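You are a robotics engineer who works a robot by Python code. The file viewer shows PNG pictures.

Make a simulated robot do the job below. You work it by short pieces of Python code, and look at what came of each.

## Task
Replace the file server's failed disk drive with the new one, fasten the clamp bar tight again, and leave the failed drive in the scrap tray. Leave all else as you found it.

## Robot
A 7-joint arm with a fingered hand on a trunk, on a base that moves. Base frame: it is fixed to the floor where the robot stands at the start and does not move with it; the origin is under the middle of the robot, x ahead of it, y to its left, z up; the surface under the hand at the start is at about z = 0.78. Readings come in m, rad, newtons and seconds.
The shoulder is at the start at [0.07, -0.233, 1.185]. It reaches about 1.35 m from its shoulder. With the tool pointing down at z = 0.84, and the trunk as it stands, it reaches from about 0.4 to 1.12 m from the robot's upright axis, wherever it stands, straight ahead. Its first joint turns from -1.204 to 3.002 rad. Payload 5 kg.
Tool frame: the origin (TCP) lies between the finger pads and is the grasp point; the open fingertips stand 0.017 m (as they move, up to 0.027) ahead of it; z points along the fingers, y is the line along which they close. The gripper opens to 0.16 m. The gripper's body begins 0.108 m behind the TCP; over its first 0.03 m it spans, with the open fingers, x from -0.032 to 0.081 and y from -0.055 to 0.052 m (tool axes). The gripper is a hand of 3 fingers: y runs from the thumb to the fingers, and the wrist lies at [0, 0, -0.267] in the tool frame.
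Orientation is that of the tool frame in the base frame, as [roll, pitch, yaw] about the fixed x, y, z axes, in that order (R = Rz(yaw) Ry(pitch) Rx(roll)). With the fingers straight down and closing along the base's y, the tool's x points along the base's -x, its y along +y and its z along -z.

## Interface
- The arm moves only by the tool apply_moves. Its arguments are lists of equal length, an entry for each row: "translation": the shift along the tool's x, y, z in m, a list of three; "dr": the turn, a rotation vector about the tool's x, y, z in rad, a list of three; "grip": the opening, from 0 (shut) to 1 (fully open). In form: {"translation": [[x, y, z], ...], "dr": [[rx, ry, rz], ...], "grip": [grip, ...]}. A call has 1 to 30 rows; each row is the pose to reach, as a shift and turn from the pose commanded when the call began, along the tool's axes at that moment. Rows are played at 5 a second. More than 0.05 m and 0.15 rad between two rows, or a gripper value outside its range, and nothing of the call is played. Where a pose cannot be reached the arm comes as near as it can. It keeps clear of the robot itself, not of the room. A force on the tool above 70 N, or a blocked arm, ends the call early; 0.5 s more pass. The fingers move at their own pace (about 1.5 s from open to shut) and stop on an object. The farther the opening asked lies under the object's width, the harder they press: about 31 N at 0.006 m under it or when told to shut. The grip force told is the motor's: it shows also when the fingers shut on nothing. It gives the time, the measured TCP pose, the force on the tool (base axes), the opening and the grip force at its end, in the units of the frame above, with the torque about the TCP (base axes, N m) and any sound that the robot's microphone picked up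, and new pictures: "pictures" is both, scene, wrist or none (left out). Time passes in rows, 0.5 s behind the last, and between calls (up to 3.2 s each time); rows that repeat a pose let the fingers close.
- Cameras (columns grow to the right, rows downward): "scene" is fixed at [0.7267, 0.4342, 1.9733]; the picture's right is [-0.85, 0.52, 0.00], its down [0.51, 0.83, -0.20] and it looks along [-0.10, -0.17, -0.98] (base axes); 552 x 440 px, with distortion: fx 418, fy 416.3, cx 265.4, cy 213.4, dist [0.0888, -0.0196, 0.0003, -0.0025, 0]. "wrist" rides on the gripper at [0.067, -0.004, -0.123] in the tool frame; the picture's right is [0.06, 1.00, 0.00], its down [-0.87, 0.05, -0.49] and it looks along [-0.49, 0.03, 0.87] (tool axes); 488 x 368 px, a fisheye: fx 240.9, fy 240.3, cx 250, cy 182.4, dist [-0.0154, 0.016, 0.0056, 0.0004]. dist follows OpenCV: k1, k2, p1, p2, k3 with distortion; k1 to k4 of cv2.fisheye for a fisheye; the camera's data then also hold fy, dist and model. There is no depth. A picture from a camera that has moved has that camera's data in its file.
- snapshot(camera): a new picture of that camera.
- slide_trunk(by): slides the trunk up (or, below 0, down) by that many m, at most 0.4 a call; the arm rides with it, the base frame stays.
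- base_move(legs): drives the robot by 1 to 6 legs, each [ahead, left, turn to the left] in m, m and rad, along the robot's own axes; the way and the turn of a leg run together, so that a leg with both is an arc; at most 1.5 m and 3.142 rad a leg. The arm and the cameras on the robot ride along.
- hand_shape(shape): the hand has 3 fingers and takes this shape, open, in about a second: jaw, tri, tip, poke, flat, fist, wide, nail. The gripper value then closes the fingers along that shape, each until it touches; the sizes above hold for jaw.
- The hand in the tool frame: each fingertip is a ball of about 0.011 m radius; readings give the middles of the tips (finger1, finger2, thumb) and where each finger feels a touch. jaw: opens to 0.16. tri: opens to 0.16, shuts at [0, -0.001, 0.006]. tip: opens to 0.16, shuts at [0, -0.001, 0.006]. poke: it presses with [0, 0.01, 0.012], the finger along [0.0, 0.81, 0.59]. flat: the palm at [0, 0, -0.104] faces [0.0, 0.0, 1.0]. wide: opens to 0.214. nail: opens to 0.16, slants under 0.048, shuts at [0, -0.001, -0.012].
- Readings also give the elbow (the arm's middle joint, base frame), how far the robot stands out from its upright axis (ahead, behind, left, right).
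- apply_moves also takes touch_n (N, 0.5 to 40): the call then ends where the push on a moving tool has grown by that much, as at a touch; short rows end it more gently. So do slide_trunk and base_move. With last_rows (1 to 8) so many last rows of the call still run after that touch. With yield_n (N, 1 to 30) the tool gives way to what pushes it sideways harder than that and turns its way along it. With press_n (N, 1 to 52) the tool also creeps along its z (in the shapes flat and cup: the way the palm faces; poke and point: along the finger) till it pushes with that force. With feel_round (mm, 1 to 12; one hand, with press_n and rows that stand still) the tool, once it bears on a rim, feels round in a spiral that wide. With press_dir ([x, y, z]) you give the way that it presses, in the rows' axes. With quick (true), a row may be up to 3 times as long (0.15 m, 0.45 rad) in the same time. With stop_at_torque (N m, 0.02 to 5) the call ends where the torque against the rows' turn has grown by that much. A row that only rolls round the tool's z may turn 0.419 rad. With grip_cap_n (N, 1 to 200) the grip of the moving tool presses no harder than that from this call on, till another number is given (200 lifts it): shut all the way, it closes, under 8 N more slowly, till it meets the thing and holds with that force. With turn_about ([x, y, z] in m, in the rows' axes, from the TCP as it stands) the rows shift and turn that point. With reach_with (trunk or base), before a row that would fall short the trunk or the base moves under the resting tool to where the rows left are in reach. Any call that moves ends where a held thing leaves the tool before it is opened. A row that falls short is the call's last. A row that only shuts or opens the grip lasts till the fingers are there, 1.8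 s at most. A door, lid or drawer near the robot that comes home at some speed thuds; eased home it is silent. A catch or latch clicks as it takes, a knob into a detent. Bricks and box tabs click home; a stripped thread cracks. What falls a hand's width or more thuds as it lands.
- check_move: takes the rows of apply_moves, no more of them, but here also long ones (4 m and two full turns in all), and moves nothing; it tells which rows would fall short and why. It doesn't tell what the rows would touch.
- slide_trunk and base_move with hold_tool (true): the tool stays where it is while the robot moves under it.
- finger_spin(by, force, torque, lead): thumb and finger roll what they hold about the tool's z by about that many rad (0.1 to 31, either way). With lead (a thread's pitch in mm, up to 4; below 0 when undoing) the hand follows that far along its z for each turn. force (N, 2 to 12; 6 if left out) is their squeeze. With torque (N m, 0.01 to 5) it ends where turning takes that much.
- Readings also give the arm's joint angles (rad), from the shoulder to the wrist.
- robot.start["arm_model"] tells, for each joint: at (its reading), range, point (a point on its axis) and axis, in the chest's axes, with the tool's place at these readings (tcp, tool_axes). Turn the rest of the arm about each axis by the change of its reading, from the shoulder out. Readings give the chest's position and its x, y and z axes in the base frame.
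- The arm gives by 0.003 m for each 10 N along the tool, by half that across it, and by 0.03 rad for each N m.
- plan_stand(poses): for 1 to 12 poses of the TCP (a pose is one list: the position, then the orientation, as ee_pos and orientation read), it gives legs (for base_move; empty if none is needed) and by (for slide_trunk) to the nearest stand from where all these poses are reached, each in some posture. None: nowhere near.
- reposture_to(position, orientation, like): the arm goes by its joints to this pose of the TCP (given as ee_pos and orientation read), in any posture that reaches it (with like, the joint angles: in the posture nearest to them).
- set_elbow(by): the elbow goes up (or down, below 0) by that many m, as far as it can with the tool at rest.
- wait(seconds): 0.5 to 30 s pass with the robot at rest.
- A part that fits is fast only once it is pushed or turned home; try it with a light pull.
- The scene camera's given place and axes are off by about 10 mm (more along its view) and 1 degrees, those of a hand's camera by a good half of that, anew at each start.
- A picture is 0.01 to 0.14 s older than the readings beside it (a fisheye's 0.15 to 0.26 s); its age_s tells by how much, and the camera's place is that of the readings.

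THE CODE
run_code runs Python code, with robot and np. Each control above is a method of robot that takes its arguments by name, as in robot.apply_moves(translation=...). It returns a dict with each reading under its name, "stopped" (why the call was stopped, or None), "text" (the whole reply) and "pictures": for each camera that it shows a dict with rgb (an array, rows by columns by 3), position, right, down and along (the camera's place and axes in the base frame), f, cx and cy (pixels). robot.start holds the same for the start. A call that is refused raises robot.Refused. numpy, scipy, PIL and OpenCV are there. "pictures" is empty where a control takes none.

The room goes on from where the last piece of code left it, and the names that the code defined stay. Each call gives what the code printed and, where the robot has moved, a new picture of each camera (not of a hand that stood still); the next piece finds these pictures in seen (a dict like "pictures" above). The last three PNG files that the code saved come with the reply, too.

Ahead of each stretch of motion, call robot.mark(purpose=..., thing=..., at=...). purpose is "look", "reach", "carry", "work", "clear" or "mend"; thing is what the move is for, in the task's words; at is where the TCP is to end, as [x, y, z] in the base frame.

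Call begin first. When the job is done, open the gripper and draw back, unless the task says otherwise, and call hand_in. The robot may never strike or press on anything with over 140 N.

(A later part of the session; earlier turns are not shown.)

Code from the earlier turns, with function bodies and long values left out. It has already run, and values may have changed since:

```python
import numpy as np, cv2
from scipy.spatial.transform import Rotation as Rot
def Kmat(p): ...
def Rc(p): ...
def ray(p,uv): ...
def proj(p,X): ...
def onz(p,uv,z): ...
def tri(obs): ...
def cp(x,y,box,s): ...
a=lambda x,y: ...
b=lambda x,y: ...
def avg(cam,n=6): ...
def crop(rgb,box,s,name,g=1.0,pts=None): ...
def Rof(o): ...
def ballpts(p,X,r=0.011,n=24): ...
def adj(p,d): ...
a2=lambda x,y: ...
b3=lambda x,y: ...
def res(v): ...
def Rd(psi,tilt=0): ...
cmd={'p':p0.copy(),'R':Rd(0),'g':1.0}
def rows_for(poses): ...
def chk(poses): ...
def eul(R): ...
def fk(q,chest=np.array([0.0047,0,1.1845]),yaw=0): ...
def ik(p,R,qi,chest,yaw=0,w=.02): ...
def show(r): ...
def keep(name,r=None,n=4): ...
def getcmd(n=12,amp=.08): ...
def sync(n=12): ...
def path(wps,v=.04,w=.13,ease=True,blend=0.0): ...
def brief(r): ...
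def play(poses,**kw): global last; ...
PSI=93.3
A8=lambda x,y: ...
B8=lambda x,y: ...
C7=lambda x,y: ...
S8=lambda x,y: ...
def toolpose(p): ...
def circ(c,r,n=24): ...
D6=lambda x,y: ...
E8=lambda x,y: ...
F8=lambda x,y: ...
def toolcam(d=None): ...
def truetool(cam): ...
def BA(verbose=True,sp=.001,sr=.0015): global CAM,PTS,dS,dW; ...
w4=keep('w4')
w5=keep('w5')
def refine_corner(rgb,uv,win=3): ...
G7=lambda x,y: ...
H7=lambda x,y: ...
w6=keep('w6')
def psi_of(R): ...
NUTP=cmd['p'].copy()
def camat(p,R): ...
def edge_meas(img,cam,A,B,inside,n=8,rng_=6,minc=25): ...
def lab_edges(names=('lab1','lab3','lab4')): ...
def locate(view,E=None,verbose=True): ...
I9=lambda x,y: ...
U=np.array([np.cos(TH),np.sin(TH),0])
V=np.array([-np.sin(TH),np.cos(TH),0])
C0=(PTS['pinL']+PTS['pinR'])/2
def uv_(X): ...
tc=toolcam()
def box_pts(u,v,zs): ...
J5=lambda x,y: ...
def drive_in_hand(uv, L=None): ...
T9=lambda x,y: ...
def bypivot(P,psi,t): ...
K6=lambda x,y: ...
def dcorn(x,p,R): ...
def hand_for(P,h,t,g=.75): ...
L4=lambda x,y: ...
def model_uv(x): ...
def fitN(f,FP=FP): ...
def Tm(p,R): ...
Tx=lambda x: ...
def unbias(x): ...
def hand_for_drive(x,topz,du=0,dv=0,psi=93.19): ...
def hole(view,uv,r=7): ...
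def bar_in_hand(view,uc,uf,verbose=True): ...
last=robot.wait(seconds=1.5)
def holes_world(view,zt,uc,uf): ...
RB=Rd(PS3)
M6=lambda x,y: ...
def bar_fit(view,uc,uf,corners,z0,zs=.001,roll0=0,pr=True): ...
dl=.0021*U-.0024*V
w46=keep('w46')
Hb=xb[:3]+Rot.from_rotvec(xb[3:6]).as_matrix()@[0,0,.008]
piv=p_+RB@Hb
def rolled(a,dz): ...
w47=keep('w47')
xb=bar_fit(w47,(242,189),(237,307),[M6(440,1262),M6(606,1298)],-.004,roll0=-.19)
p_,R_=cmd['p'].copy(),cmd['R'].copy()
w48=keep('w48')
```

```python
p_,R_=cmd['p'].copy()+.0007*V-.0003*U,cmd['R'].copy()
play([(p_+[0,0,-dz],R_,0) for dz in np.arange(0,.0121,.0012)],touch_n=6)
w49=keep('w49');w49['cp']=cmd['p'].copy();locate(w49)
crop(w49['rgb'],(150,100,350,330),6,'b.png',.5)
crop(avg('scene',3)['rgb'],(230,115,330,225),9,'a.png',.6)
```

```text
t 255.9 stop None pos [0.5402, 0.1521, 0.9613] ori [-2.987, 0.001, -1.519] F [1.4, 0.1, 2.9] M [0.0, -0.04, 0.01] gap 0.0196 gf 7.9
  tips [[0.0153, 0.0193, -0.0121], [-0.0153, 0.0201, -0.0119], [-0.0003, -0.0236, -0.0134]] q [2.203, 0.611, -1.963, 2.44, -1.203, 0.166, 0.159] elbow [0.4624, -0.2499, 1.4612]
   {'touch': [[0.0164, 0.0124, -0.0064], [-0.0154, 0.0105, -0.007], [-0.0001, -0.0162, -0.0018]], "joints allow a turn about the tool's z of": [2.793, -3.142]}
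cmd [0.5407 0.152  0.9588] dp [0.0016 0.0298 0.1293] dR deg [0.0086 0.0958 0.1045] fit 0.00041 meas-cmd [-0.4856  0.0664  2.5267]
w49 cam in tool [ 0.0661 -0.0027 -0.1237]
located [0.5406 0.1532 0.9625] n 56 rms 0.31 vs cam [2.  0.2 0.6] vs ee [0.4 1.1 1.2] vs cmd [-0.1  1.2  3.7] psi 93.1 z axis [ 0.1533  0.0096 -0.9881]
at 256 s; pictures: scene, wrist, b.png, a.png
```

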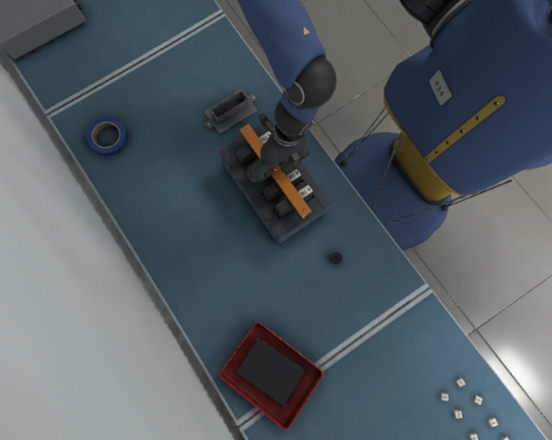

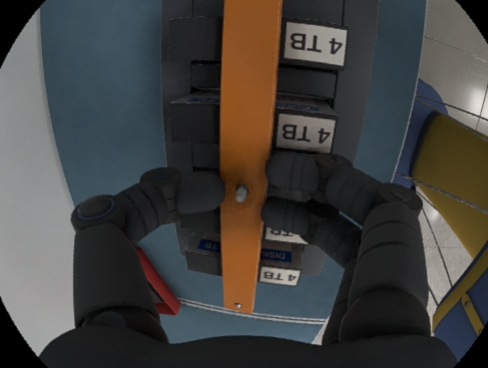

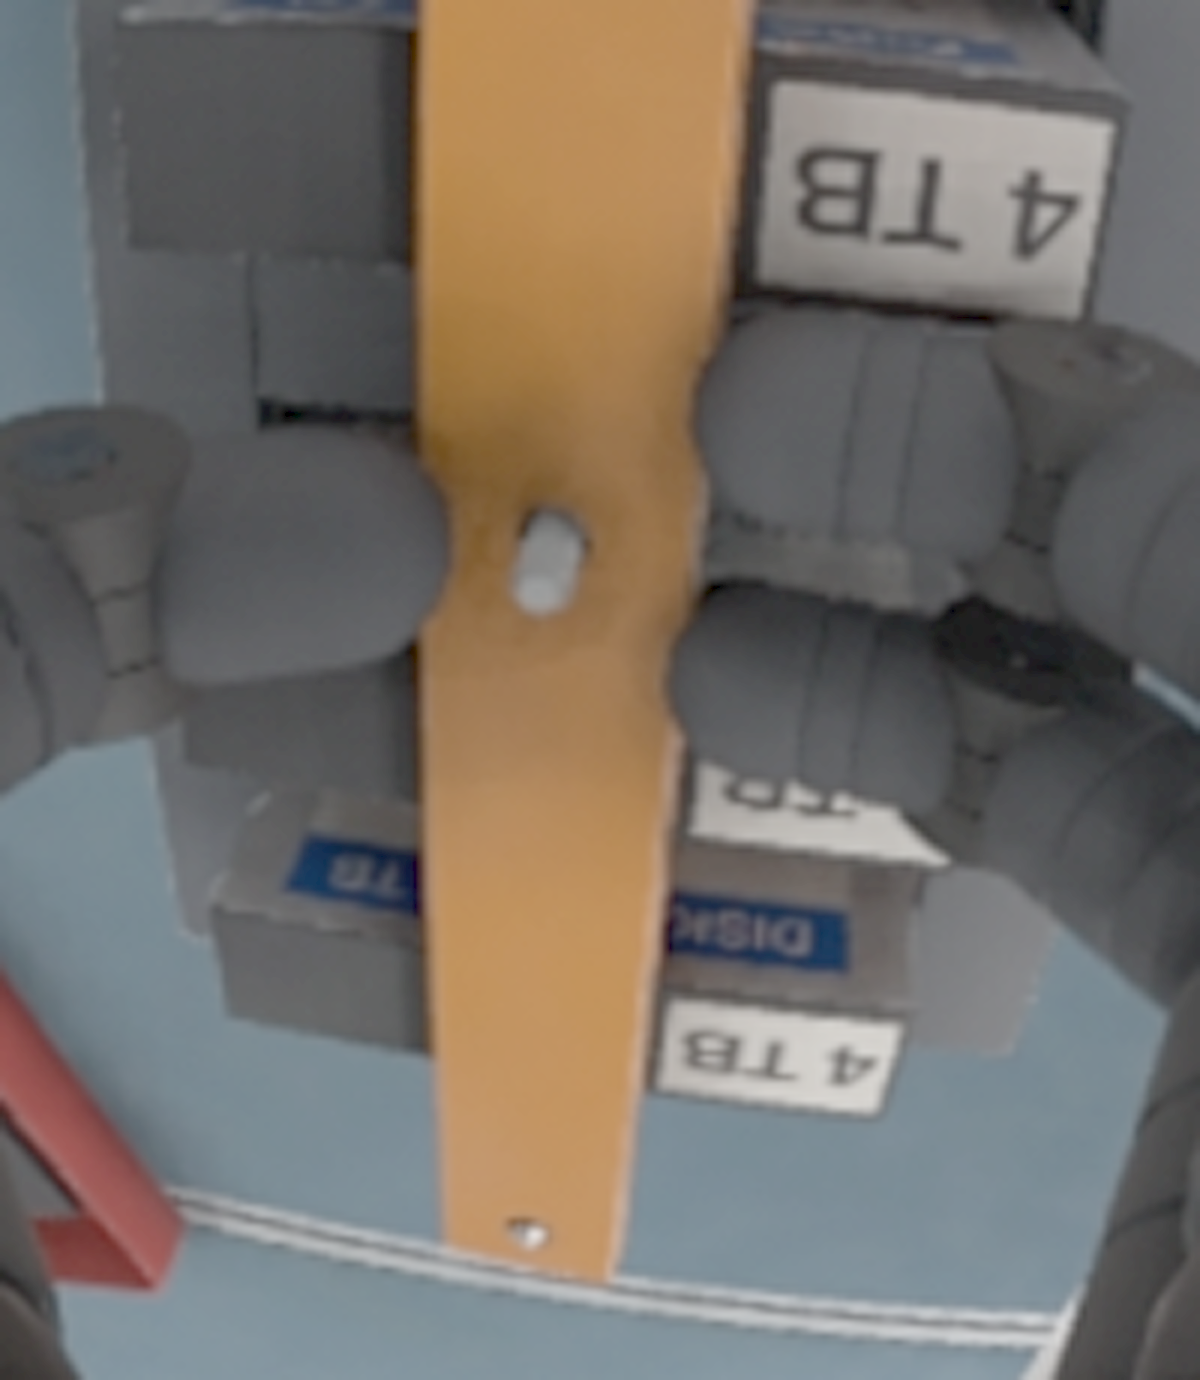

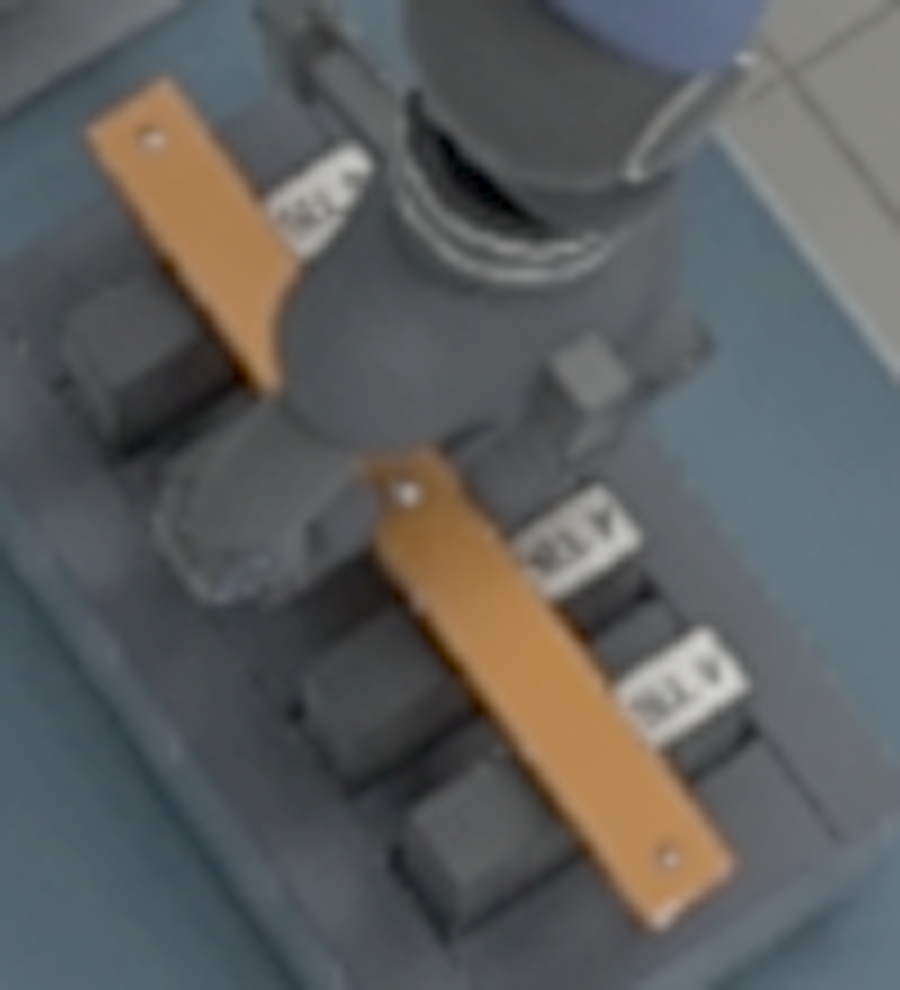

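```python
robot.mark(purpose='clear',thing='clamp bar',at=[.54,.17,1.02])
p_,R_=cmd['p'].copy()+[0,0,.002],cmd['R'].copy()
play([(p_,R_,.18),(p_,R_,.26),(p_+[0,0,.006],R_,.27),(p_+[0,0,.018],Rd(PSI)@Rot.from_euler('x',6,degrees=True).as_matrix(),.28),(p_+[0,.002,.038],Rd(PSI)@Rot.from_euler('x',2,degrees=True).as_matrix(),.29),(p_+[0,.006,.056],Rd(PSI),.3),(p_+[0,.008,.061],Rd(PSI),.3)])
assert 'touch' not in last
w50=keep('w50');w50['cp']=cmd['p'].copy();locate(w50)
crop(w50['rgb'],(150,0,350,290),4,'b.png',.5,proj(w50['cam'],[PTS[k] for k in('barLf','barLn','pinL')]))
last=robot.hand_shape(shape='tip');cmd['g']=1.0
robot.mark(purpose='reach',thing='thumb nut of the clamp bar',at=NUTP.tolist())
pp=path([([.52,.32,1.025],Rd(PSI),.55),([.5,.42,.96],Rd(PSI),.32),(NUTP+[0,0,.042],Rd(PSI),.3)],v=.038,blend=1.0)
pp+=[(NUTP+[0,0,.040],Rd(PSI),.3)];play(pp)
w51=keep('w51');w51['cp']=cmd['p'].copy()
crop(w51['rgb'],(150,90,350,260),6,'a.png',.5)
```

```text
t 258.4 stop None pos [0.5399, 0.1599, 1.022] ori [-3.138, -0.001, -1.513] F [0.1, 0.4, 0.0] M [0.01, 0.01, 0.0] gap 0.0482 gf 0.0
  tips [[0.0153, 0.0337, -0.0104], [-0.0145, 0.034, -0.011], [-0.0006, -0.0359, -0.0132]] q [2.265, 0.606, -1.918, 2.325, -1.236, 0.449, 0.065] elbow [0.4498, -0.2467, 1.4897]
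   {"joints allow a turn about the tool's z of": [2.967, -2.967]}
w50 cam in tool [ 0.0651 -0.0043 -0.1228]
located [0.5401 0.1611 1.0228] n 60 rms 0.3 vs cam [-0.1 -0.7  1. ] vs ee [0.2 1.2 0.8] vs cmd [-0.6  1.   1. ] psi 93.44 z axis [ 0.0054 -0.0015 -1.    ]
t 262.2 stop None pos [0.5, 0.42, 0.8425] ori [-3.138, -0.003, -1.513] F [-0.8, 1.1, -0.2] M [-0.01, -0.03, -0.03] gap 0.0504 gf 0.1
  tips [[0.0145, 0.0336, 0.0068], [-0.0159, 0.034, 0.0064], [-0.0002, -0.0366, 0.0042]] q [1.981, 0.044, -1.93, 2.14, -1.079, 0.166, 0.431] elbow [0.5924, 0.0531, 1.399]
   {"joints allow a turn about the tool's z of": [2.618, -3.491]}
w51 cam in tool [ 0.0665 -0.0023 -0.1234]
at 262 s; pictures: scene, wrist, b.png, a.png
```

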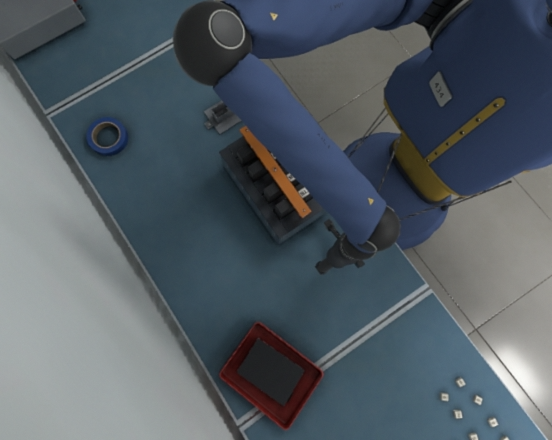

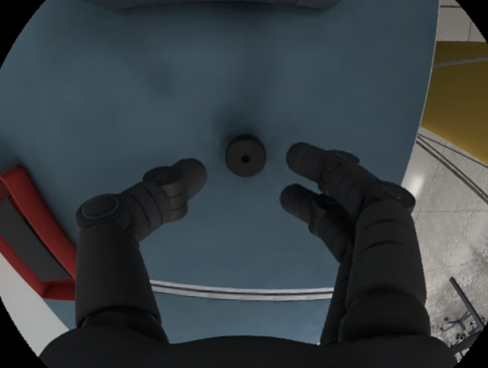

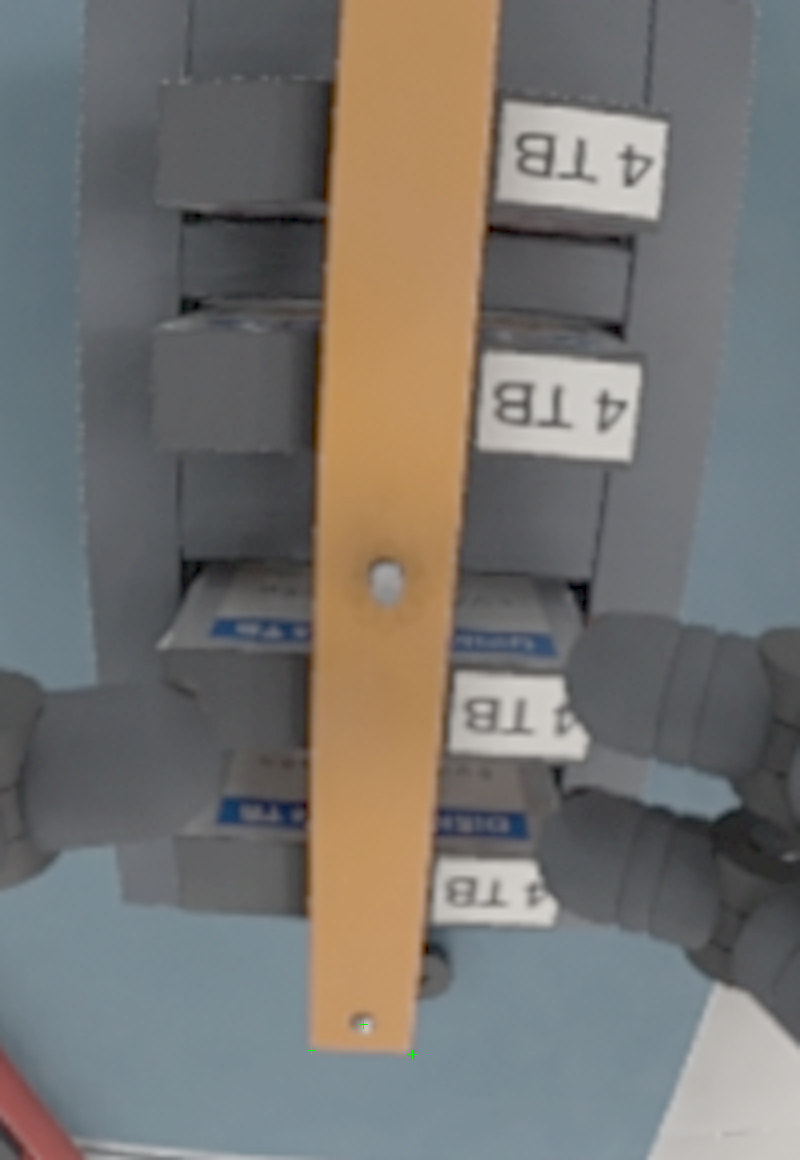

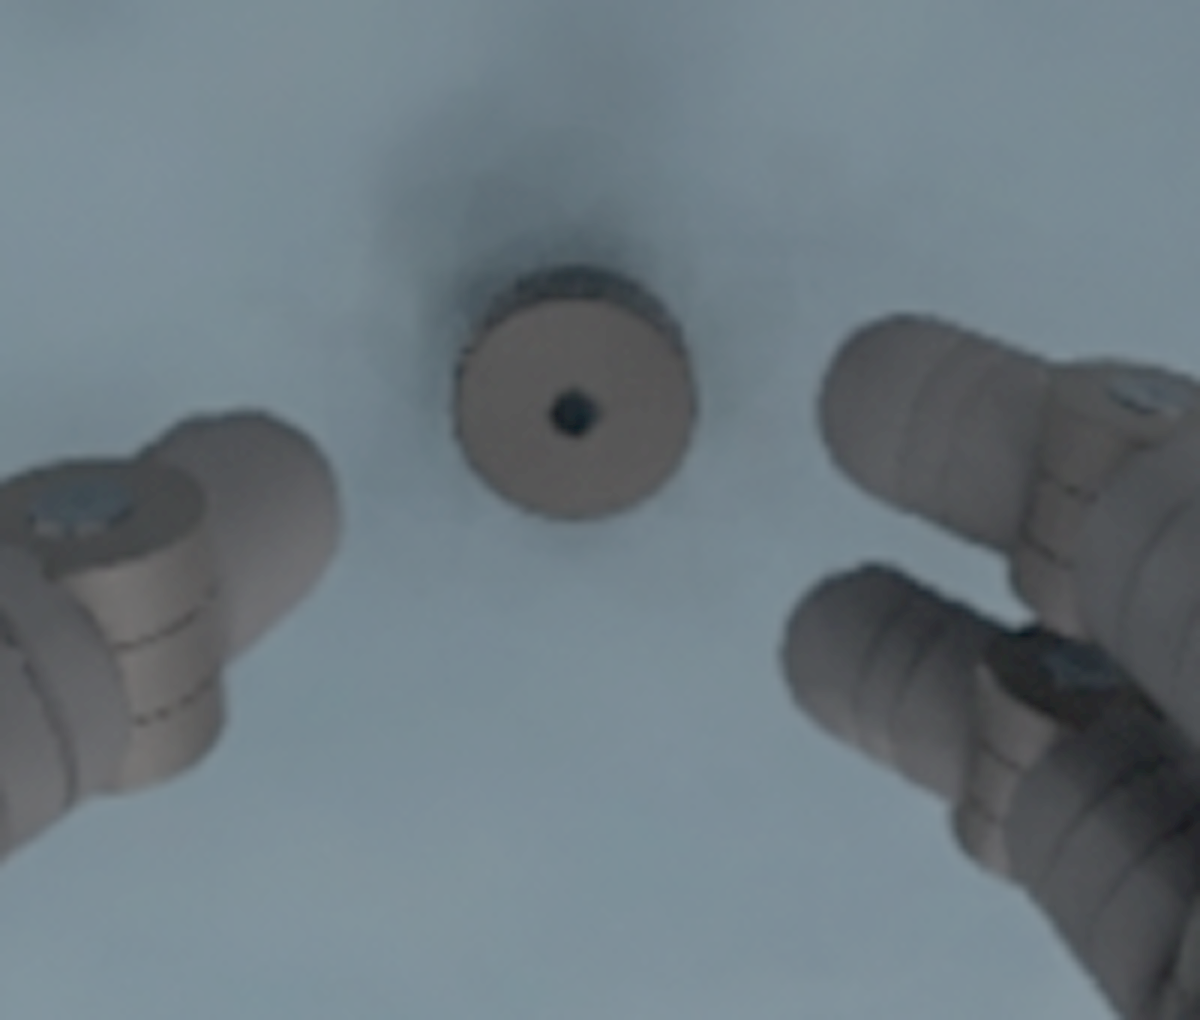

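```python
n_=onz(tc,D6(573,413),.0403);print('nut in tool',n_)
pn=cmd['p']+cmd['R']@np.r_[n_[0],n_[1]-.0003,0];pn[2]=.8018;print(pn)
play([(pn+[0,0,dz],Rd(PSI),g) for dz,g in((.03,.3),(.017,.29),(.007,.27),(.002,.26),(0,.25),(0,.1),(0,0),(0,0),(0,0))],grip_cap_n=10)
w52=keep('w52');w52['cp']=cmd['p'].copy()
crop(w52['rgb'],(150,90,350,260),6,'a.png',.5)
```

```text
nut in tool [-0.0024 -0.0014  0.0403]
[0.5013 0.4223 0.8018]
t 265.1 stop None pos [0.5022, 0.4227, 0.8025] ori [-3.138, -0.001, -1.513] F [0.5, 0.2, 0.2] M [-0.02, 0.03, -0.04] gap 0.0233 gf 7.4
  tips [[0.0148, 0.0202, 0.0058], [-0.0151, 0.0201, 0.0061], [-0.0002, -0.0226, 0.0043]] q [1.927, 0.023, -1.977, 2.117, -1.061, 0.103, 0.419] elbow [0.6016, 0.0658, 1.3661]
   {'mean force': [-0.1, 0.18, -0.07], 'touch': [[0.0087, 0.015, 0.006], [-0.0077, 0.0138, 0.0057], [-0.0007, -0.0122, 0.0039]], "joints allow a turn about the tool's z of": [2.618, -3.491]}
w52 cam in tool [ 0.0661 -0.0025 -0.1219]
at 265 s; pictures: scene, wrist, a.png
```

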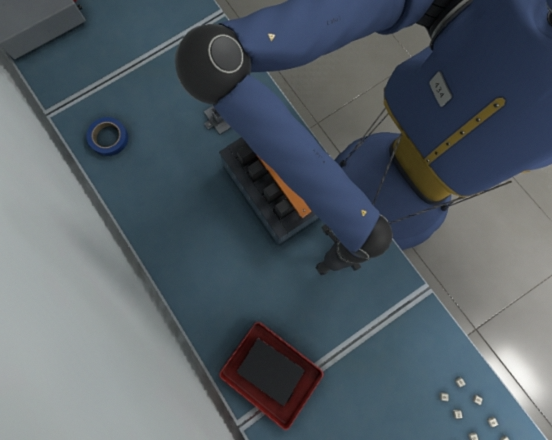

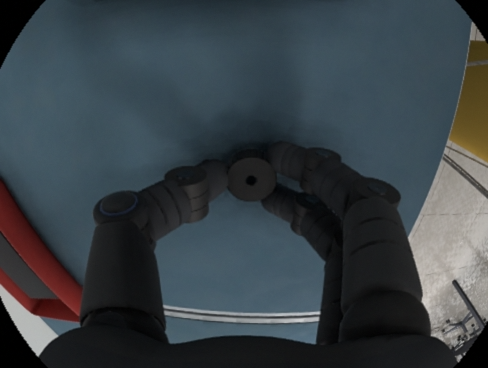

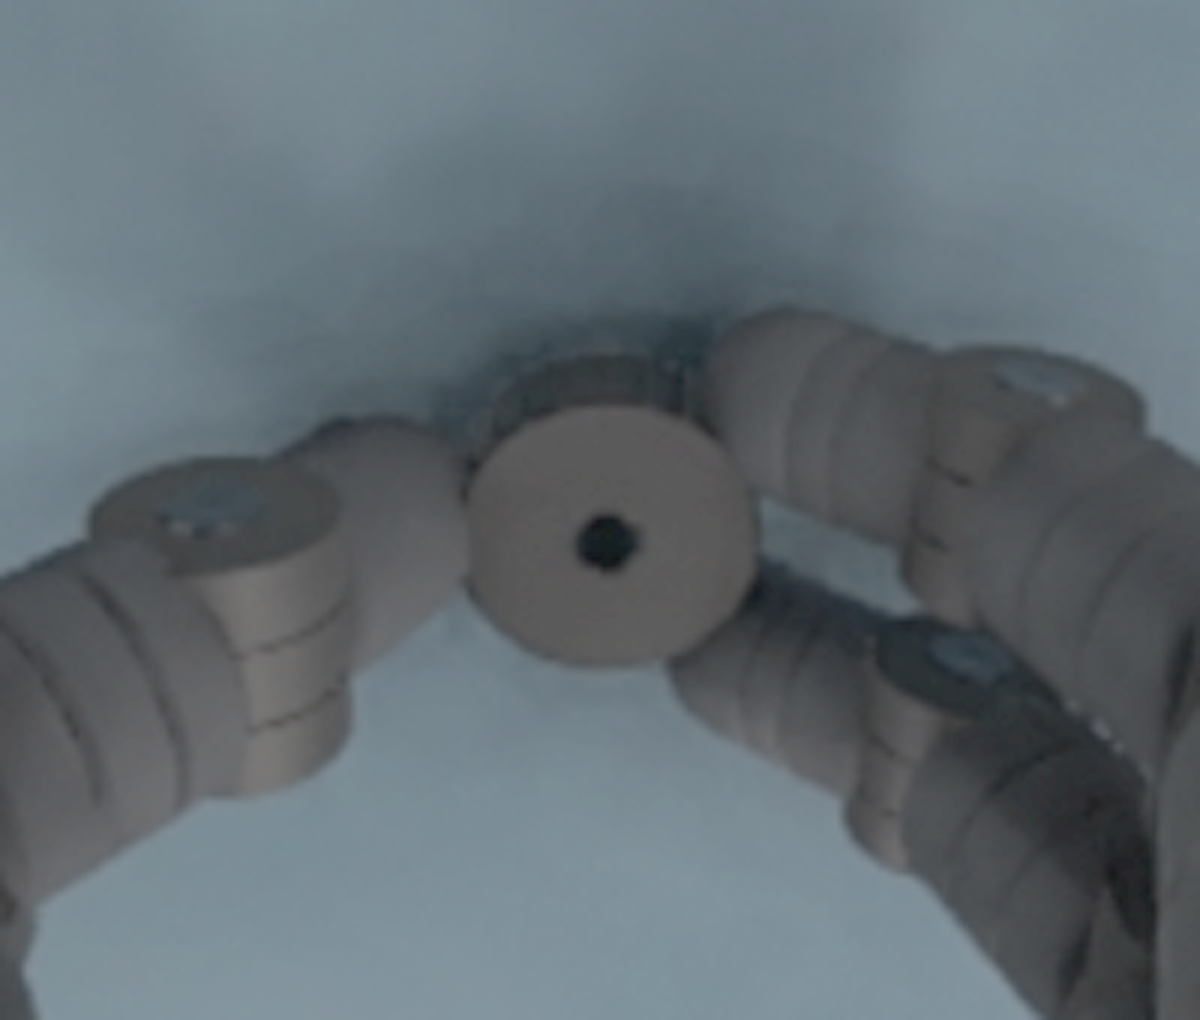

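```python
robot.mark(purpose='carry',thing='thumb nut of the clamp bar',at=[.5417,.1558,1.0])
PW=240.;nh=np.array([0,.0015,0])
ph=np.r_[C0[:2],1.008]-Rd(PW)@nh-[0,.0007,0]
pp=path([([.502,.42,.87],Rd(105),0),([.503,.41,.99],Rd(140),0),([.52,.31,1.04],Rd(180),0),([ph[0],ph[1]+.012,1.035],Rd(PW-5),0),(ph,Rd(PW),0)],v=.036,w=.125,blend=1.0)
pp+=[pp[-1]];print(len(pp));z=chk(pp);assert 'would fall short' not in z
play(pp)
w53=keep('w53');w53['cp']=cmd['p'].copy();locate(w53)
def nut_hole(view,uv,r=9):
    g=view['rgb'].astype(float).mean(2);x,y=int(round(uv[0])),int(round(uv[1]))
    P=g[y-r:y+r+1,x-r:x+r+1];bg=np.median(np.r_[P[0],P[-1],P[:,0],P[:,-1]]);w=np.clip((bg-P)/(bg-P.min())/.7,0,1);w[w<.3]=0
    yy,xx=np.mgrid[y-r:y+r+1,x-r:x+r+1];return np.array([(w*xx).sum(),(w*yy).sum()])/w.sum()
for v,zt in((w4,-.0006),(w5,-.0006),(w6,-.0006),(w53,-.0006)):
    h=nut_hole(v,(249,180));a_=onz(tc,h,zt);X=v['tp']+v['tR']@a_;Xb=v['tp']+v['tR']@(a_+[0,0,.022]);print(h,a_,'top',uv_(X),X[2].round(4),'bottom',uv_(Xb))
crop(w53['rgb'],(150,90,350,260),6,'a.png',.5)
```

```text
24
every row is in reach
fingertips at the last pose, as now bent (base frame): [[0.566, 0.159, 1.002], [0.55, 0.133, 1.002], [0.521, 0.167, 1.004]]
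t 270.3 stop None pos [0.5393, 0.1568, 1.0085] ori [-3.14, 0.001, 1.046] F [0.9, -0.2, -0.6] M [0.0, 0.02, -0.02] gap 0.0216 gf 6.9
  tips [[0.0148, 0.0202, 0.0058], [-0.0151, 0.0201, 0.0061], [-0.0004, -0.0227, 0.0049]] q [2.382, 0.56, -2.101, 2.335, -1.07, 0.445, -2.485] elbow [0.4217, -0.2282, 1.5316]
   {'touch': [[0.0103, 0.0151, 0.0059], [-0.0085, 0.0135, 0.0056], [-0.001, -0.0133, 0.0055]], "joints allow a turn about the tool's z of": [5.411, -0.524]}
w53 cam in tool [ 0.0654 -0.0047 -0.1229]
located [0.5404 0.1558 1.0101] n 72 rms 0.32 vs cam [ 2.8 -0.1  1.7] vs ee [ 1.1 -1.   1.6] vs cmd [-0.  -0.1  2.1] psi 239.97 z axis [-0.0043  0.0006 -1.    ]
[247.6046 180.1395] [ 0.0006  0.0006 -0.0006] top [[-0.2 -0.5]] 0.9925 bottom [[-0.3 -0.5]]
[247.2287 181.4744] [-0.0004  0.0004 -0.0006] top [[0.3 0.3]] 0.9953 bottom [[0.2 0.5]]
[246.2322 180.1709] [ 0.0005 -0.0002 -0.0006] top [[ 0.5 -0. ]] 1.0016 bottom [[0.3 0.2]]
[250.4189 179.6912] [ 0.001   0.0023 -0.0006] top [[ 1.2 -0.4]] 1.0107 bottom [[ 1.1 -0.4]]
at 270 s; pictures: scene, wrist, a.png
```

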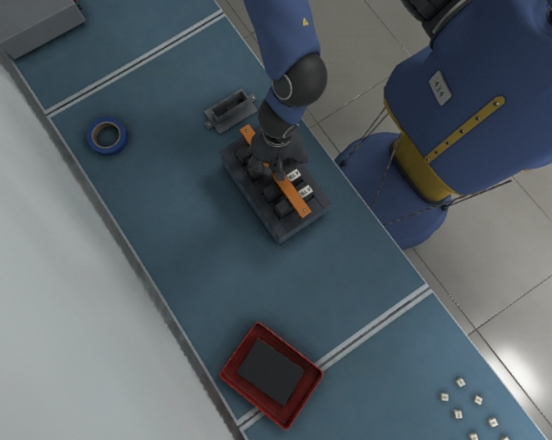

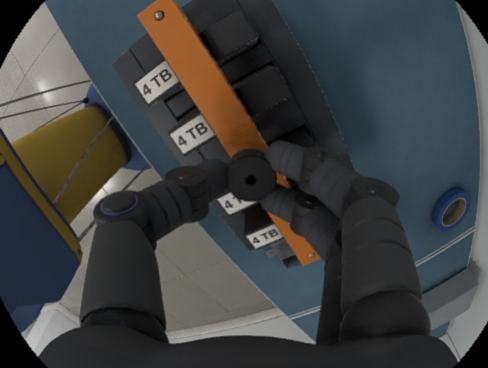

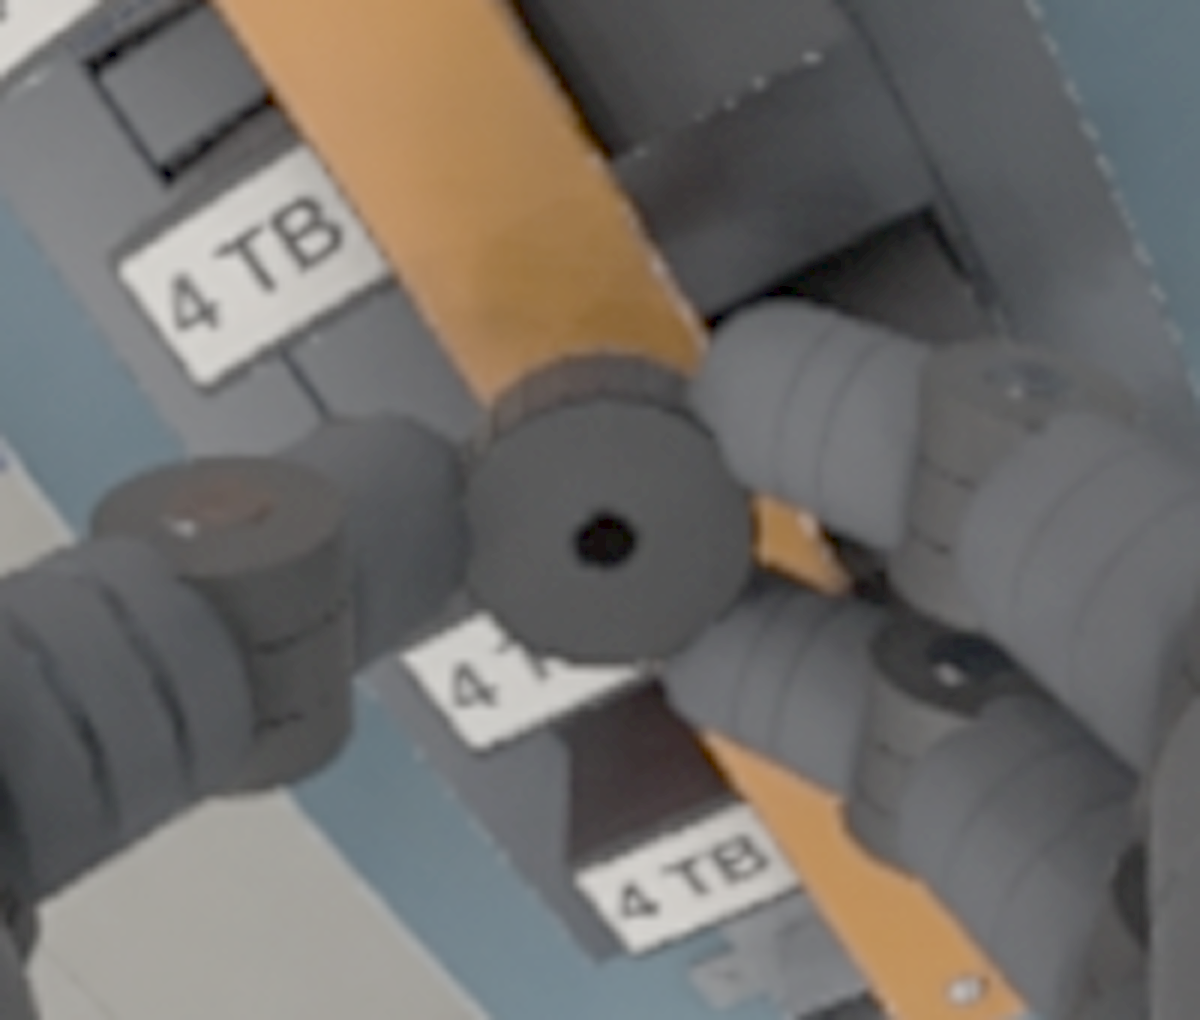

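```python
p_=cmd['p']-.0008*U+.0007*V;R_=cmd['R'].copy()
play([(np.r_[p_[:2],z],R_,0) for z in(1.006,1.003,1.001,.9995,.998,.9965,.995,.9935,.992,.9905)],touch_n=3.5)
w54=keep('w54');w54['cp']=cmd['p'].copy();locate(w54)
def nutpos(v,zt=-.0006):
    h=nut_hole(v,(249,180));a_=onz(tc,h,zt);X=v['tp']+v['tR']@a_;print('nut',h,a_,'top',uv_(X),X[2].round(4));return a_
nh=nutpos(w54)
crop(w54['rgb'],(150,90,350,260),6,'a.png',.5)
```

```text
t 272.3 stop stopped in row 7: the force on the tool changed by as much as was asked; the commanded pose now lies on the row's line, as far along as the tool got pos [0.5397, 0.1565, 0.9996] ori [-3.141, 0.003, 1.043] F [1.1, -1.8, -0.6] M [0.01, -0.05, 0.0] gap 0.0219 gf 8.7
  tips [[0.0148, 0.0202, 0.0058], [-0.0151, 0.0201, 0.0061], [-0.0001, -0.0217, 0.0039]] q [2.365, 0.559, -2.105, 2.339, -1.068, 0.426, -2.482] elbow [0.4253, -0.2277, 1.5224]
   {'touch': [[0.0097, 0.0144, 0.0049], [-0.0089, 0.0148, 0.0059], [-0.0005, -0.0121, 0.0038]], "joints allow a turn about the tool's z of": [5.411, -0.524], 'stopped in row 7': "the force on the tool changed by as much as was asked; the commanded pose now lies on the row's line, as far along as the tool got"}
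cmd [0.5396 0.1567 0.9987] dp [0.0024 0.177  8.1504] dR deg [-0.0779 -0.0165 -0.045 ] fit 0.00038 meas-cmd [ 0.1363 -0.2281  0.9496]
w54 cam in tool [ 0.0673 -0.0057 -0.123 ]
located [0.5396 0.1571 0.9999] n 72 rms 0.35 vs cam [ 1.  -0.6  0.4] vs ee [-0.1  0.6  0.3] vs cmd [0.  0.4 1.3] psi 239.9 z axis [-0.0014 -0.0004 -1.    ]
nut [250.8731 179.9262] [ 0.0009  0.0026 -0.0006] top [[0.6 0.7]] 1.0005
at 272 s; pictures: scene, wrist, a.png
```

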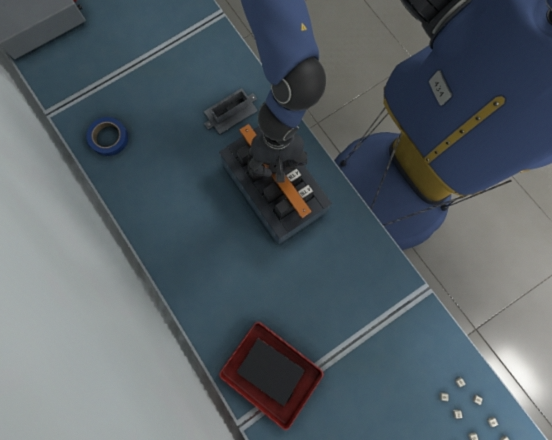

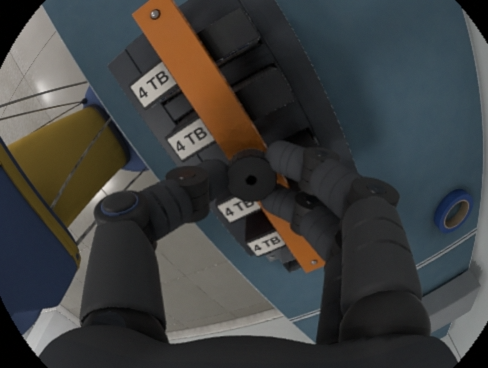

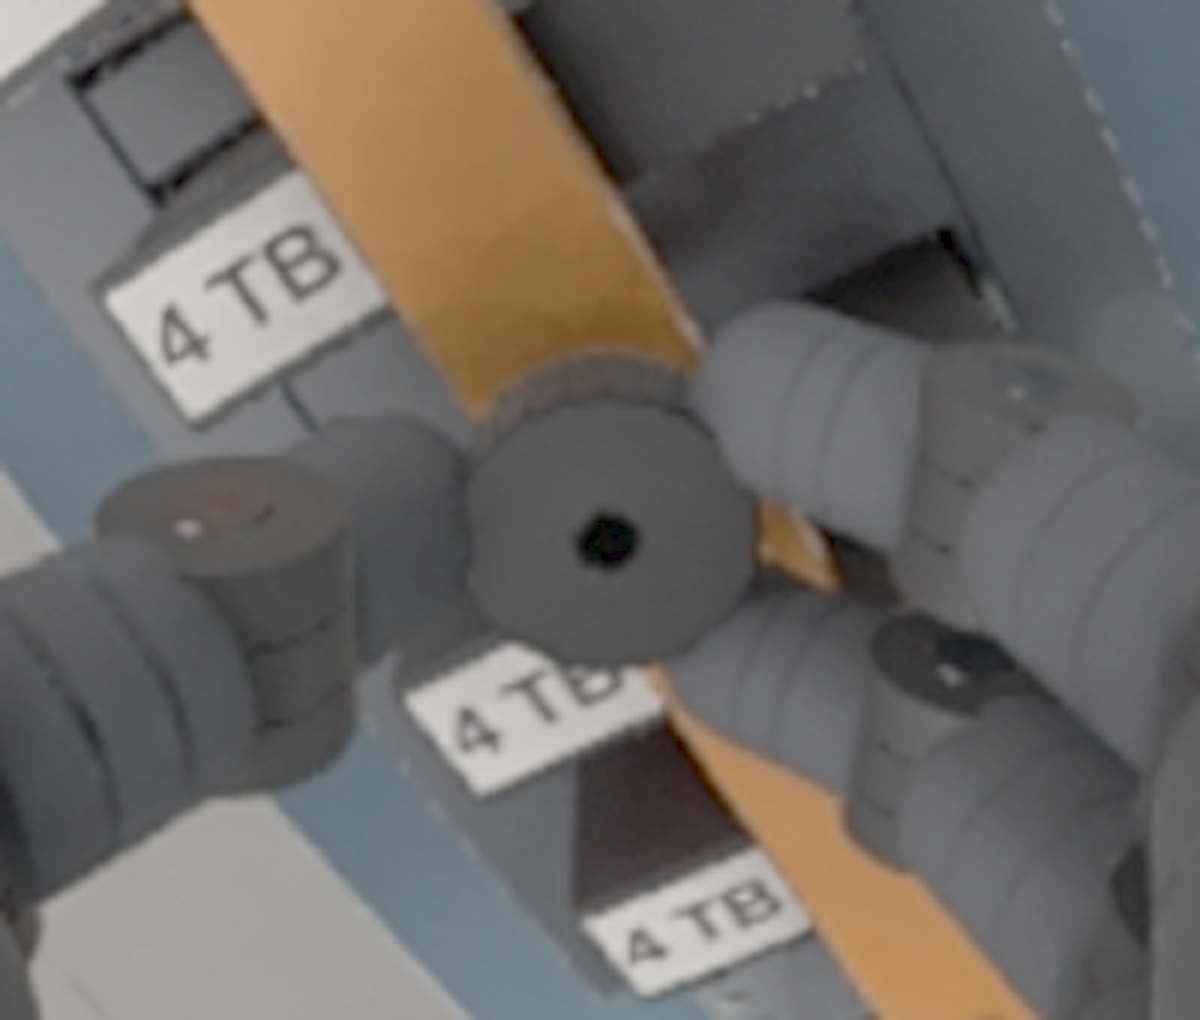

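```python
robot.mark(purpose='work',thing='thumb nut of the clamp bar',at=[.5417,.1558,.992])
p_=cmd['p']-.0004*V+.0001*U;R_=cmd['R'].copy()
play([(p_,R_,0)]*6,press_n=4)
w55=keep('w55');w55['cp']=cmd['p'].copy();locate(w55);nh=nutpos(w55)
crop(w55['rgb'],(150,90,350,260),6,'a.png',.5)
```

```text
t 273.8 stop None pos [0.5395, 0.1565, 0.9962] ori [-3.14, 0.001, 1.045] F [-0.4, -1.2, -0.3] M [-0.01, 0.01, -0.02] gap 0.0221 gf 7.1
  tips [[0.0148, 0.0202, 0.0058], [-0.0151, 0.0201, 0.0061], [-0.0001, -0.0217, 0.0039]] q [2.358, 0.559, -2.107, 2.34, -1.068, 0.417, -2.48] elbow [0.4313, -0.2256, 1.5223]
   {'mean force': [-0.46, -0.8, 0.41], 'touch': [[0.0096, 0.0152, 0.0056], [-0.0089, 0.0138, 0.0058], [-0.001, -0.0114, 0.0039]], "joints allow a turn about the tool's z of": [5.411, -0.524]}
cmd [0.54   0.1568 0.994 ] dp [ 0.3061  0.4699 -4.6854] dR deg [0.1562 0.0175 0.0538] fit 0.00038 meas-cmd [-0.4923 -0.3044  2.235 ]
w55 cam in tool [ 0.0658 -0.0054 -0.1219]
located [0.5395 0.1571 0.9968] n 72 rms 0.35 vs cam [1.9 1.1 1.7] vs ee [0.  0.6 0.6] vs cmd [-0.5  0.3  2.8] psi 239.86 z axis [-0.002  -0.0007 -1.    ]
nut [250.8027 179.8491] [ 0.0009  0.0026 -0.0006] top [[0.6 0.7]] 0.9974
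at 274 s; pictures: scene, wrist, a.png
```

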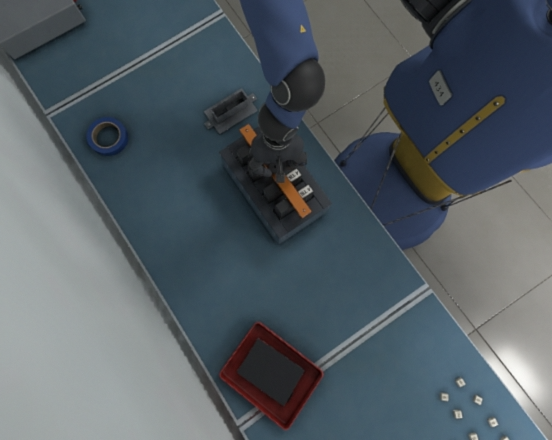

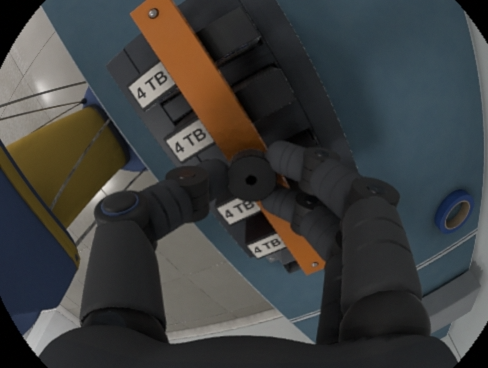

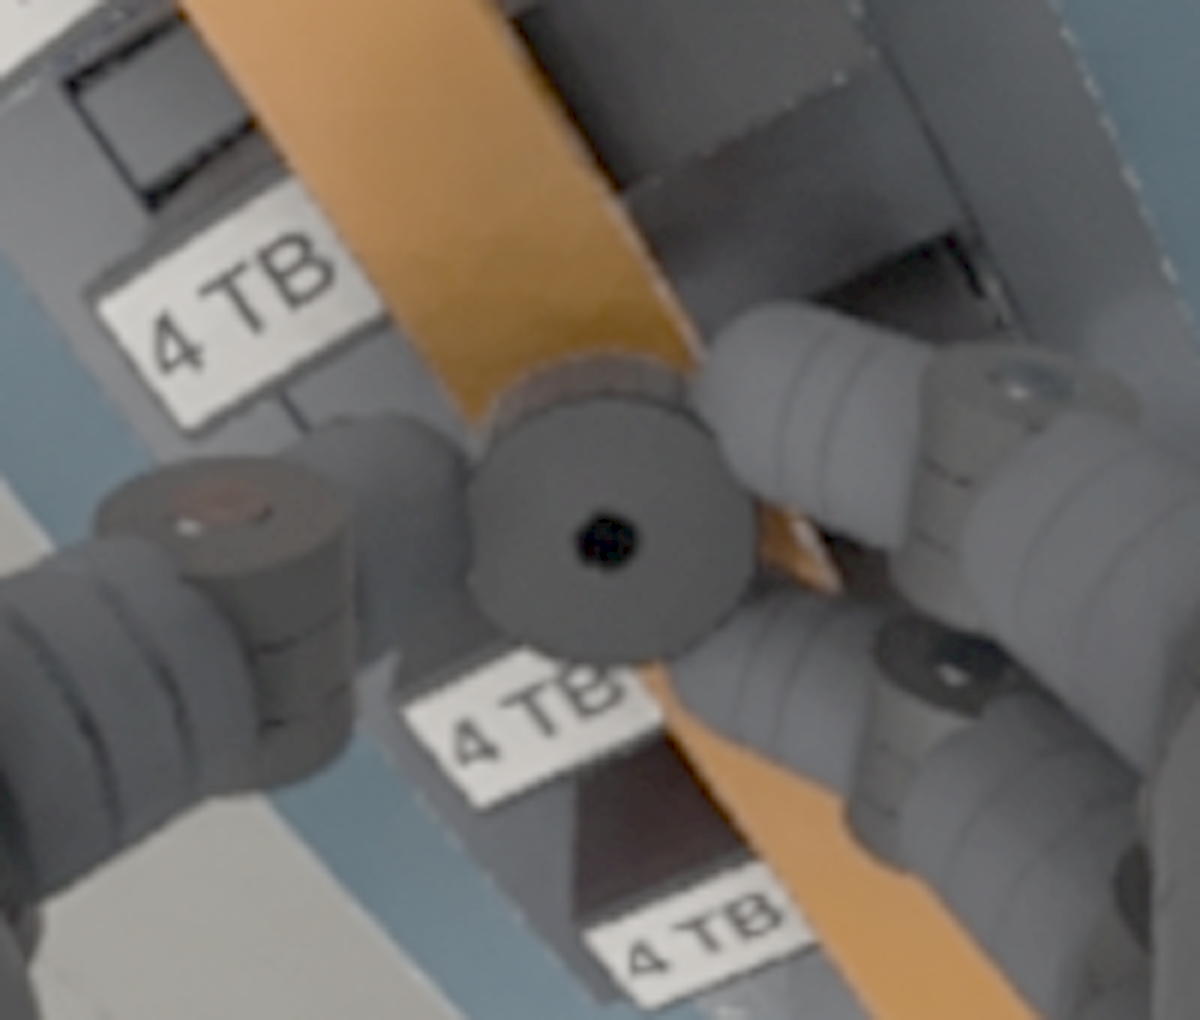

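```python
def turn(total,about=(0,0,0),step=.4,g=0,lead=0,**kw):
    global last
    n=int(np.ceil(abs(total)/step))+1
    inc=np.ones(n);inc[0]=inc[-1]=.5;th=np.cumsum(inc)/inc.sum()*total
    args=dict(translation=[[0,0,lead*t/(2*np.pi)] for t in th],dr=[[0,0,float(t)] for t in th],grip=[g]*n)
    if any(about):args['turn_about']=[float(a) for a in about]
    last=robot.apply_moves(**args,**kw);cmd['g']=g;brief(last);sync();print('psi',psi_of(cmd['R']),'z axis',cmd['R'][:,2])
turn(5.15,about=(.0009,.0026,0),step=.35,press_n=4,stop_at_torque=.25,grip_cap_n=14)
w56=keep('w56');w56['cp']=cmd['p'].copy();locate(w56);nh=nutpos(w56)
crop(w56['rgb'],(150,90,350,260),6,'a.png',.5)
```

```text
t 278.6 stop None pos [0.5403, 0.1543, 0.9926] ori [3.141, -0.003, 2.187] F [-1.2, -4.4, 3.7] M [-0.02, -0.02, 0.06] gap 0.0205 gf 14.3
  tips [[0.015, 0.0196, 0.0059], [-0.0146, 0.0189, 0.0061], [-0.0001, -0.0217, 0.0039]] q [2.108, 0.642, -1.794, 2.332, -1.353, 0.379, 2.635] elbow [0.4776, -0.2625, 1.4218]
   {'touch': [[0.0103, 0.0139, 0.0064], [-0.0094, 0.0128, 0.0061], [0.001, -0.0133, 0.0043]], "joints allow a turn about the tool's z of": [0.349, -5.585]}
cmd [0.5408 0.1537 0.9913] dp [ 0.7992 -3.0937 -2.6217] dR deg [-0.0784 -0.0957 65.0132] fit 0.00032 meas-cmd [-0.4916  0.5894  1.2568]
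psi 305.0220991286209 z axis [ 0.0008  0.0003 -1.    ]
w56 cam in tool [ 0.0655 -0.0042 -0.1228]
located [0.54   0.1534 0.9934] n 48 rms 0.56 vs cam [-0.9  0.8  1. ] vs ee [-0.3 -0.9  0.8] vs cmd [-0.8 -0.3  2.1] psi 306.24 z axis [-0.0022  0.0004 -1.    ]
nut [249.0976 181.1039] [-0.      0.0016 -0.0006] top [[-0.5 -1.5]] 0.994
at 279 s; pictures: scene, wrist, a.png
```

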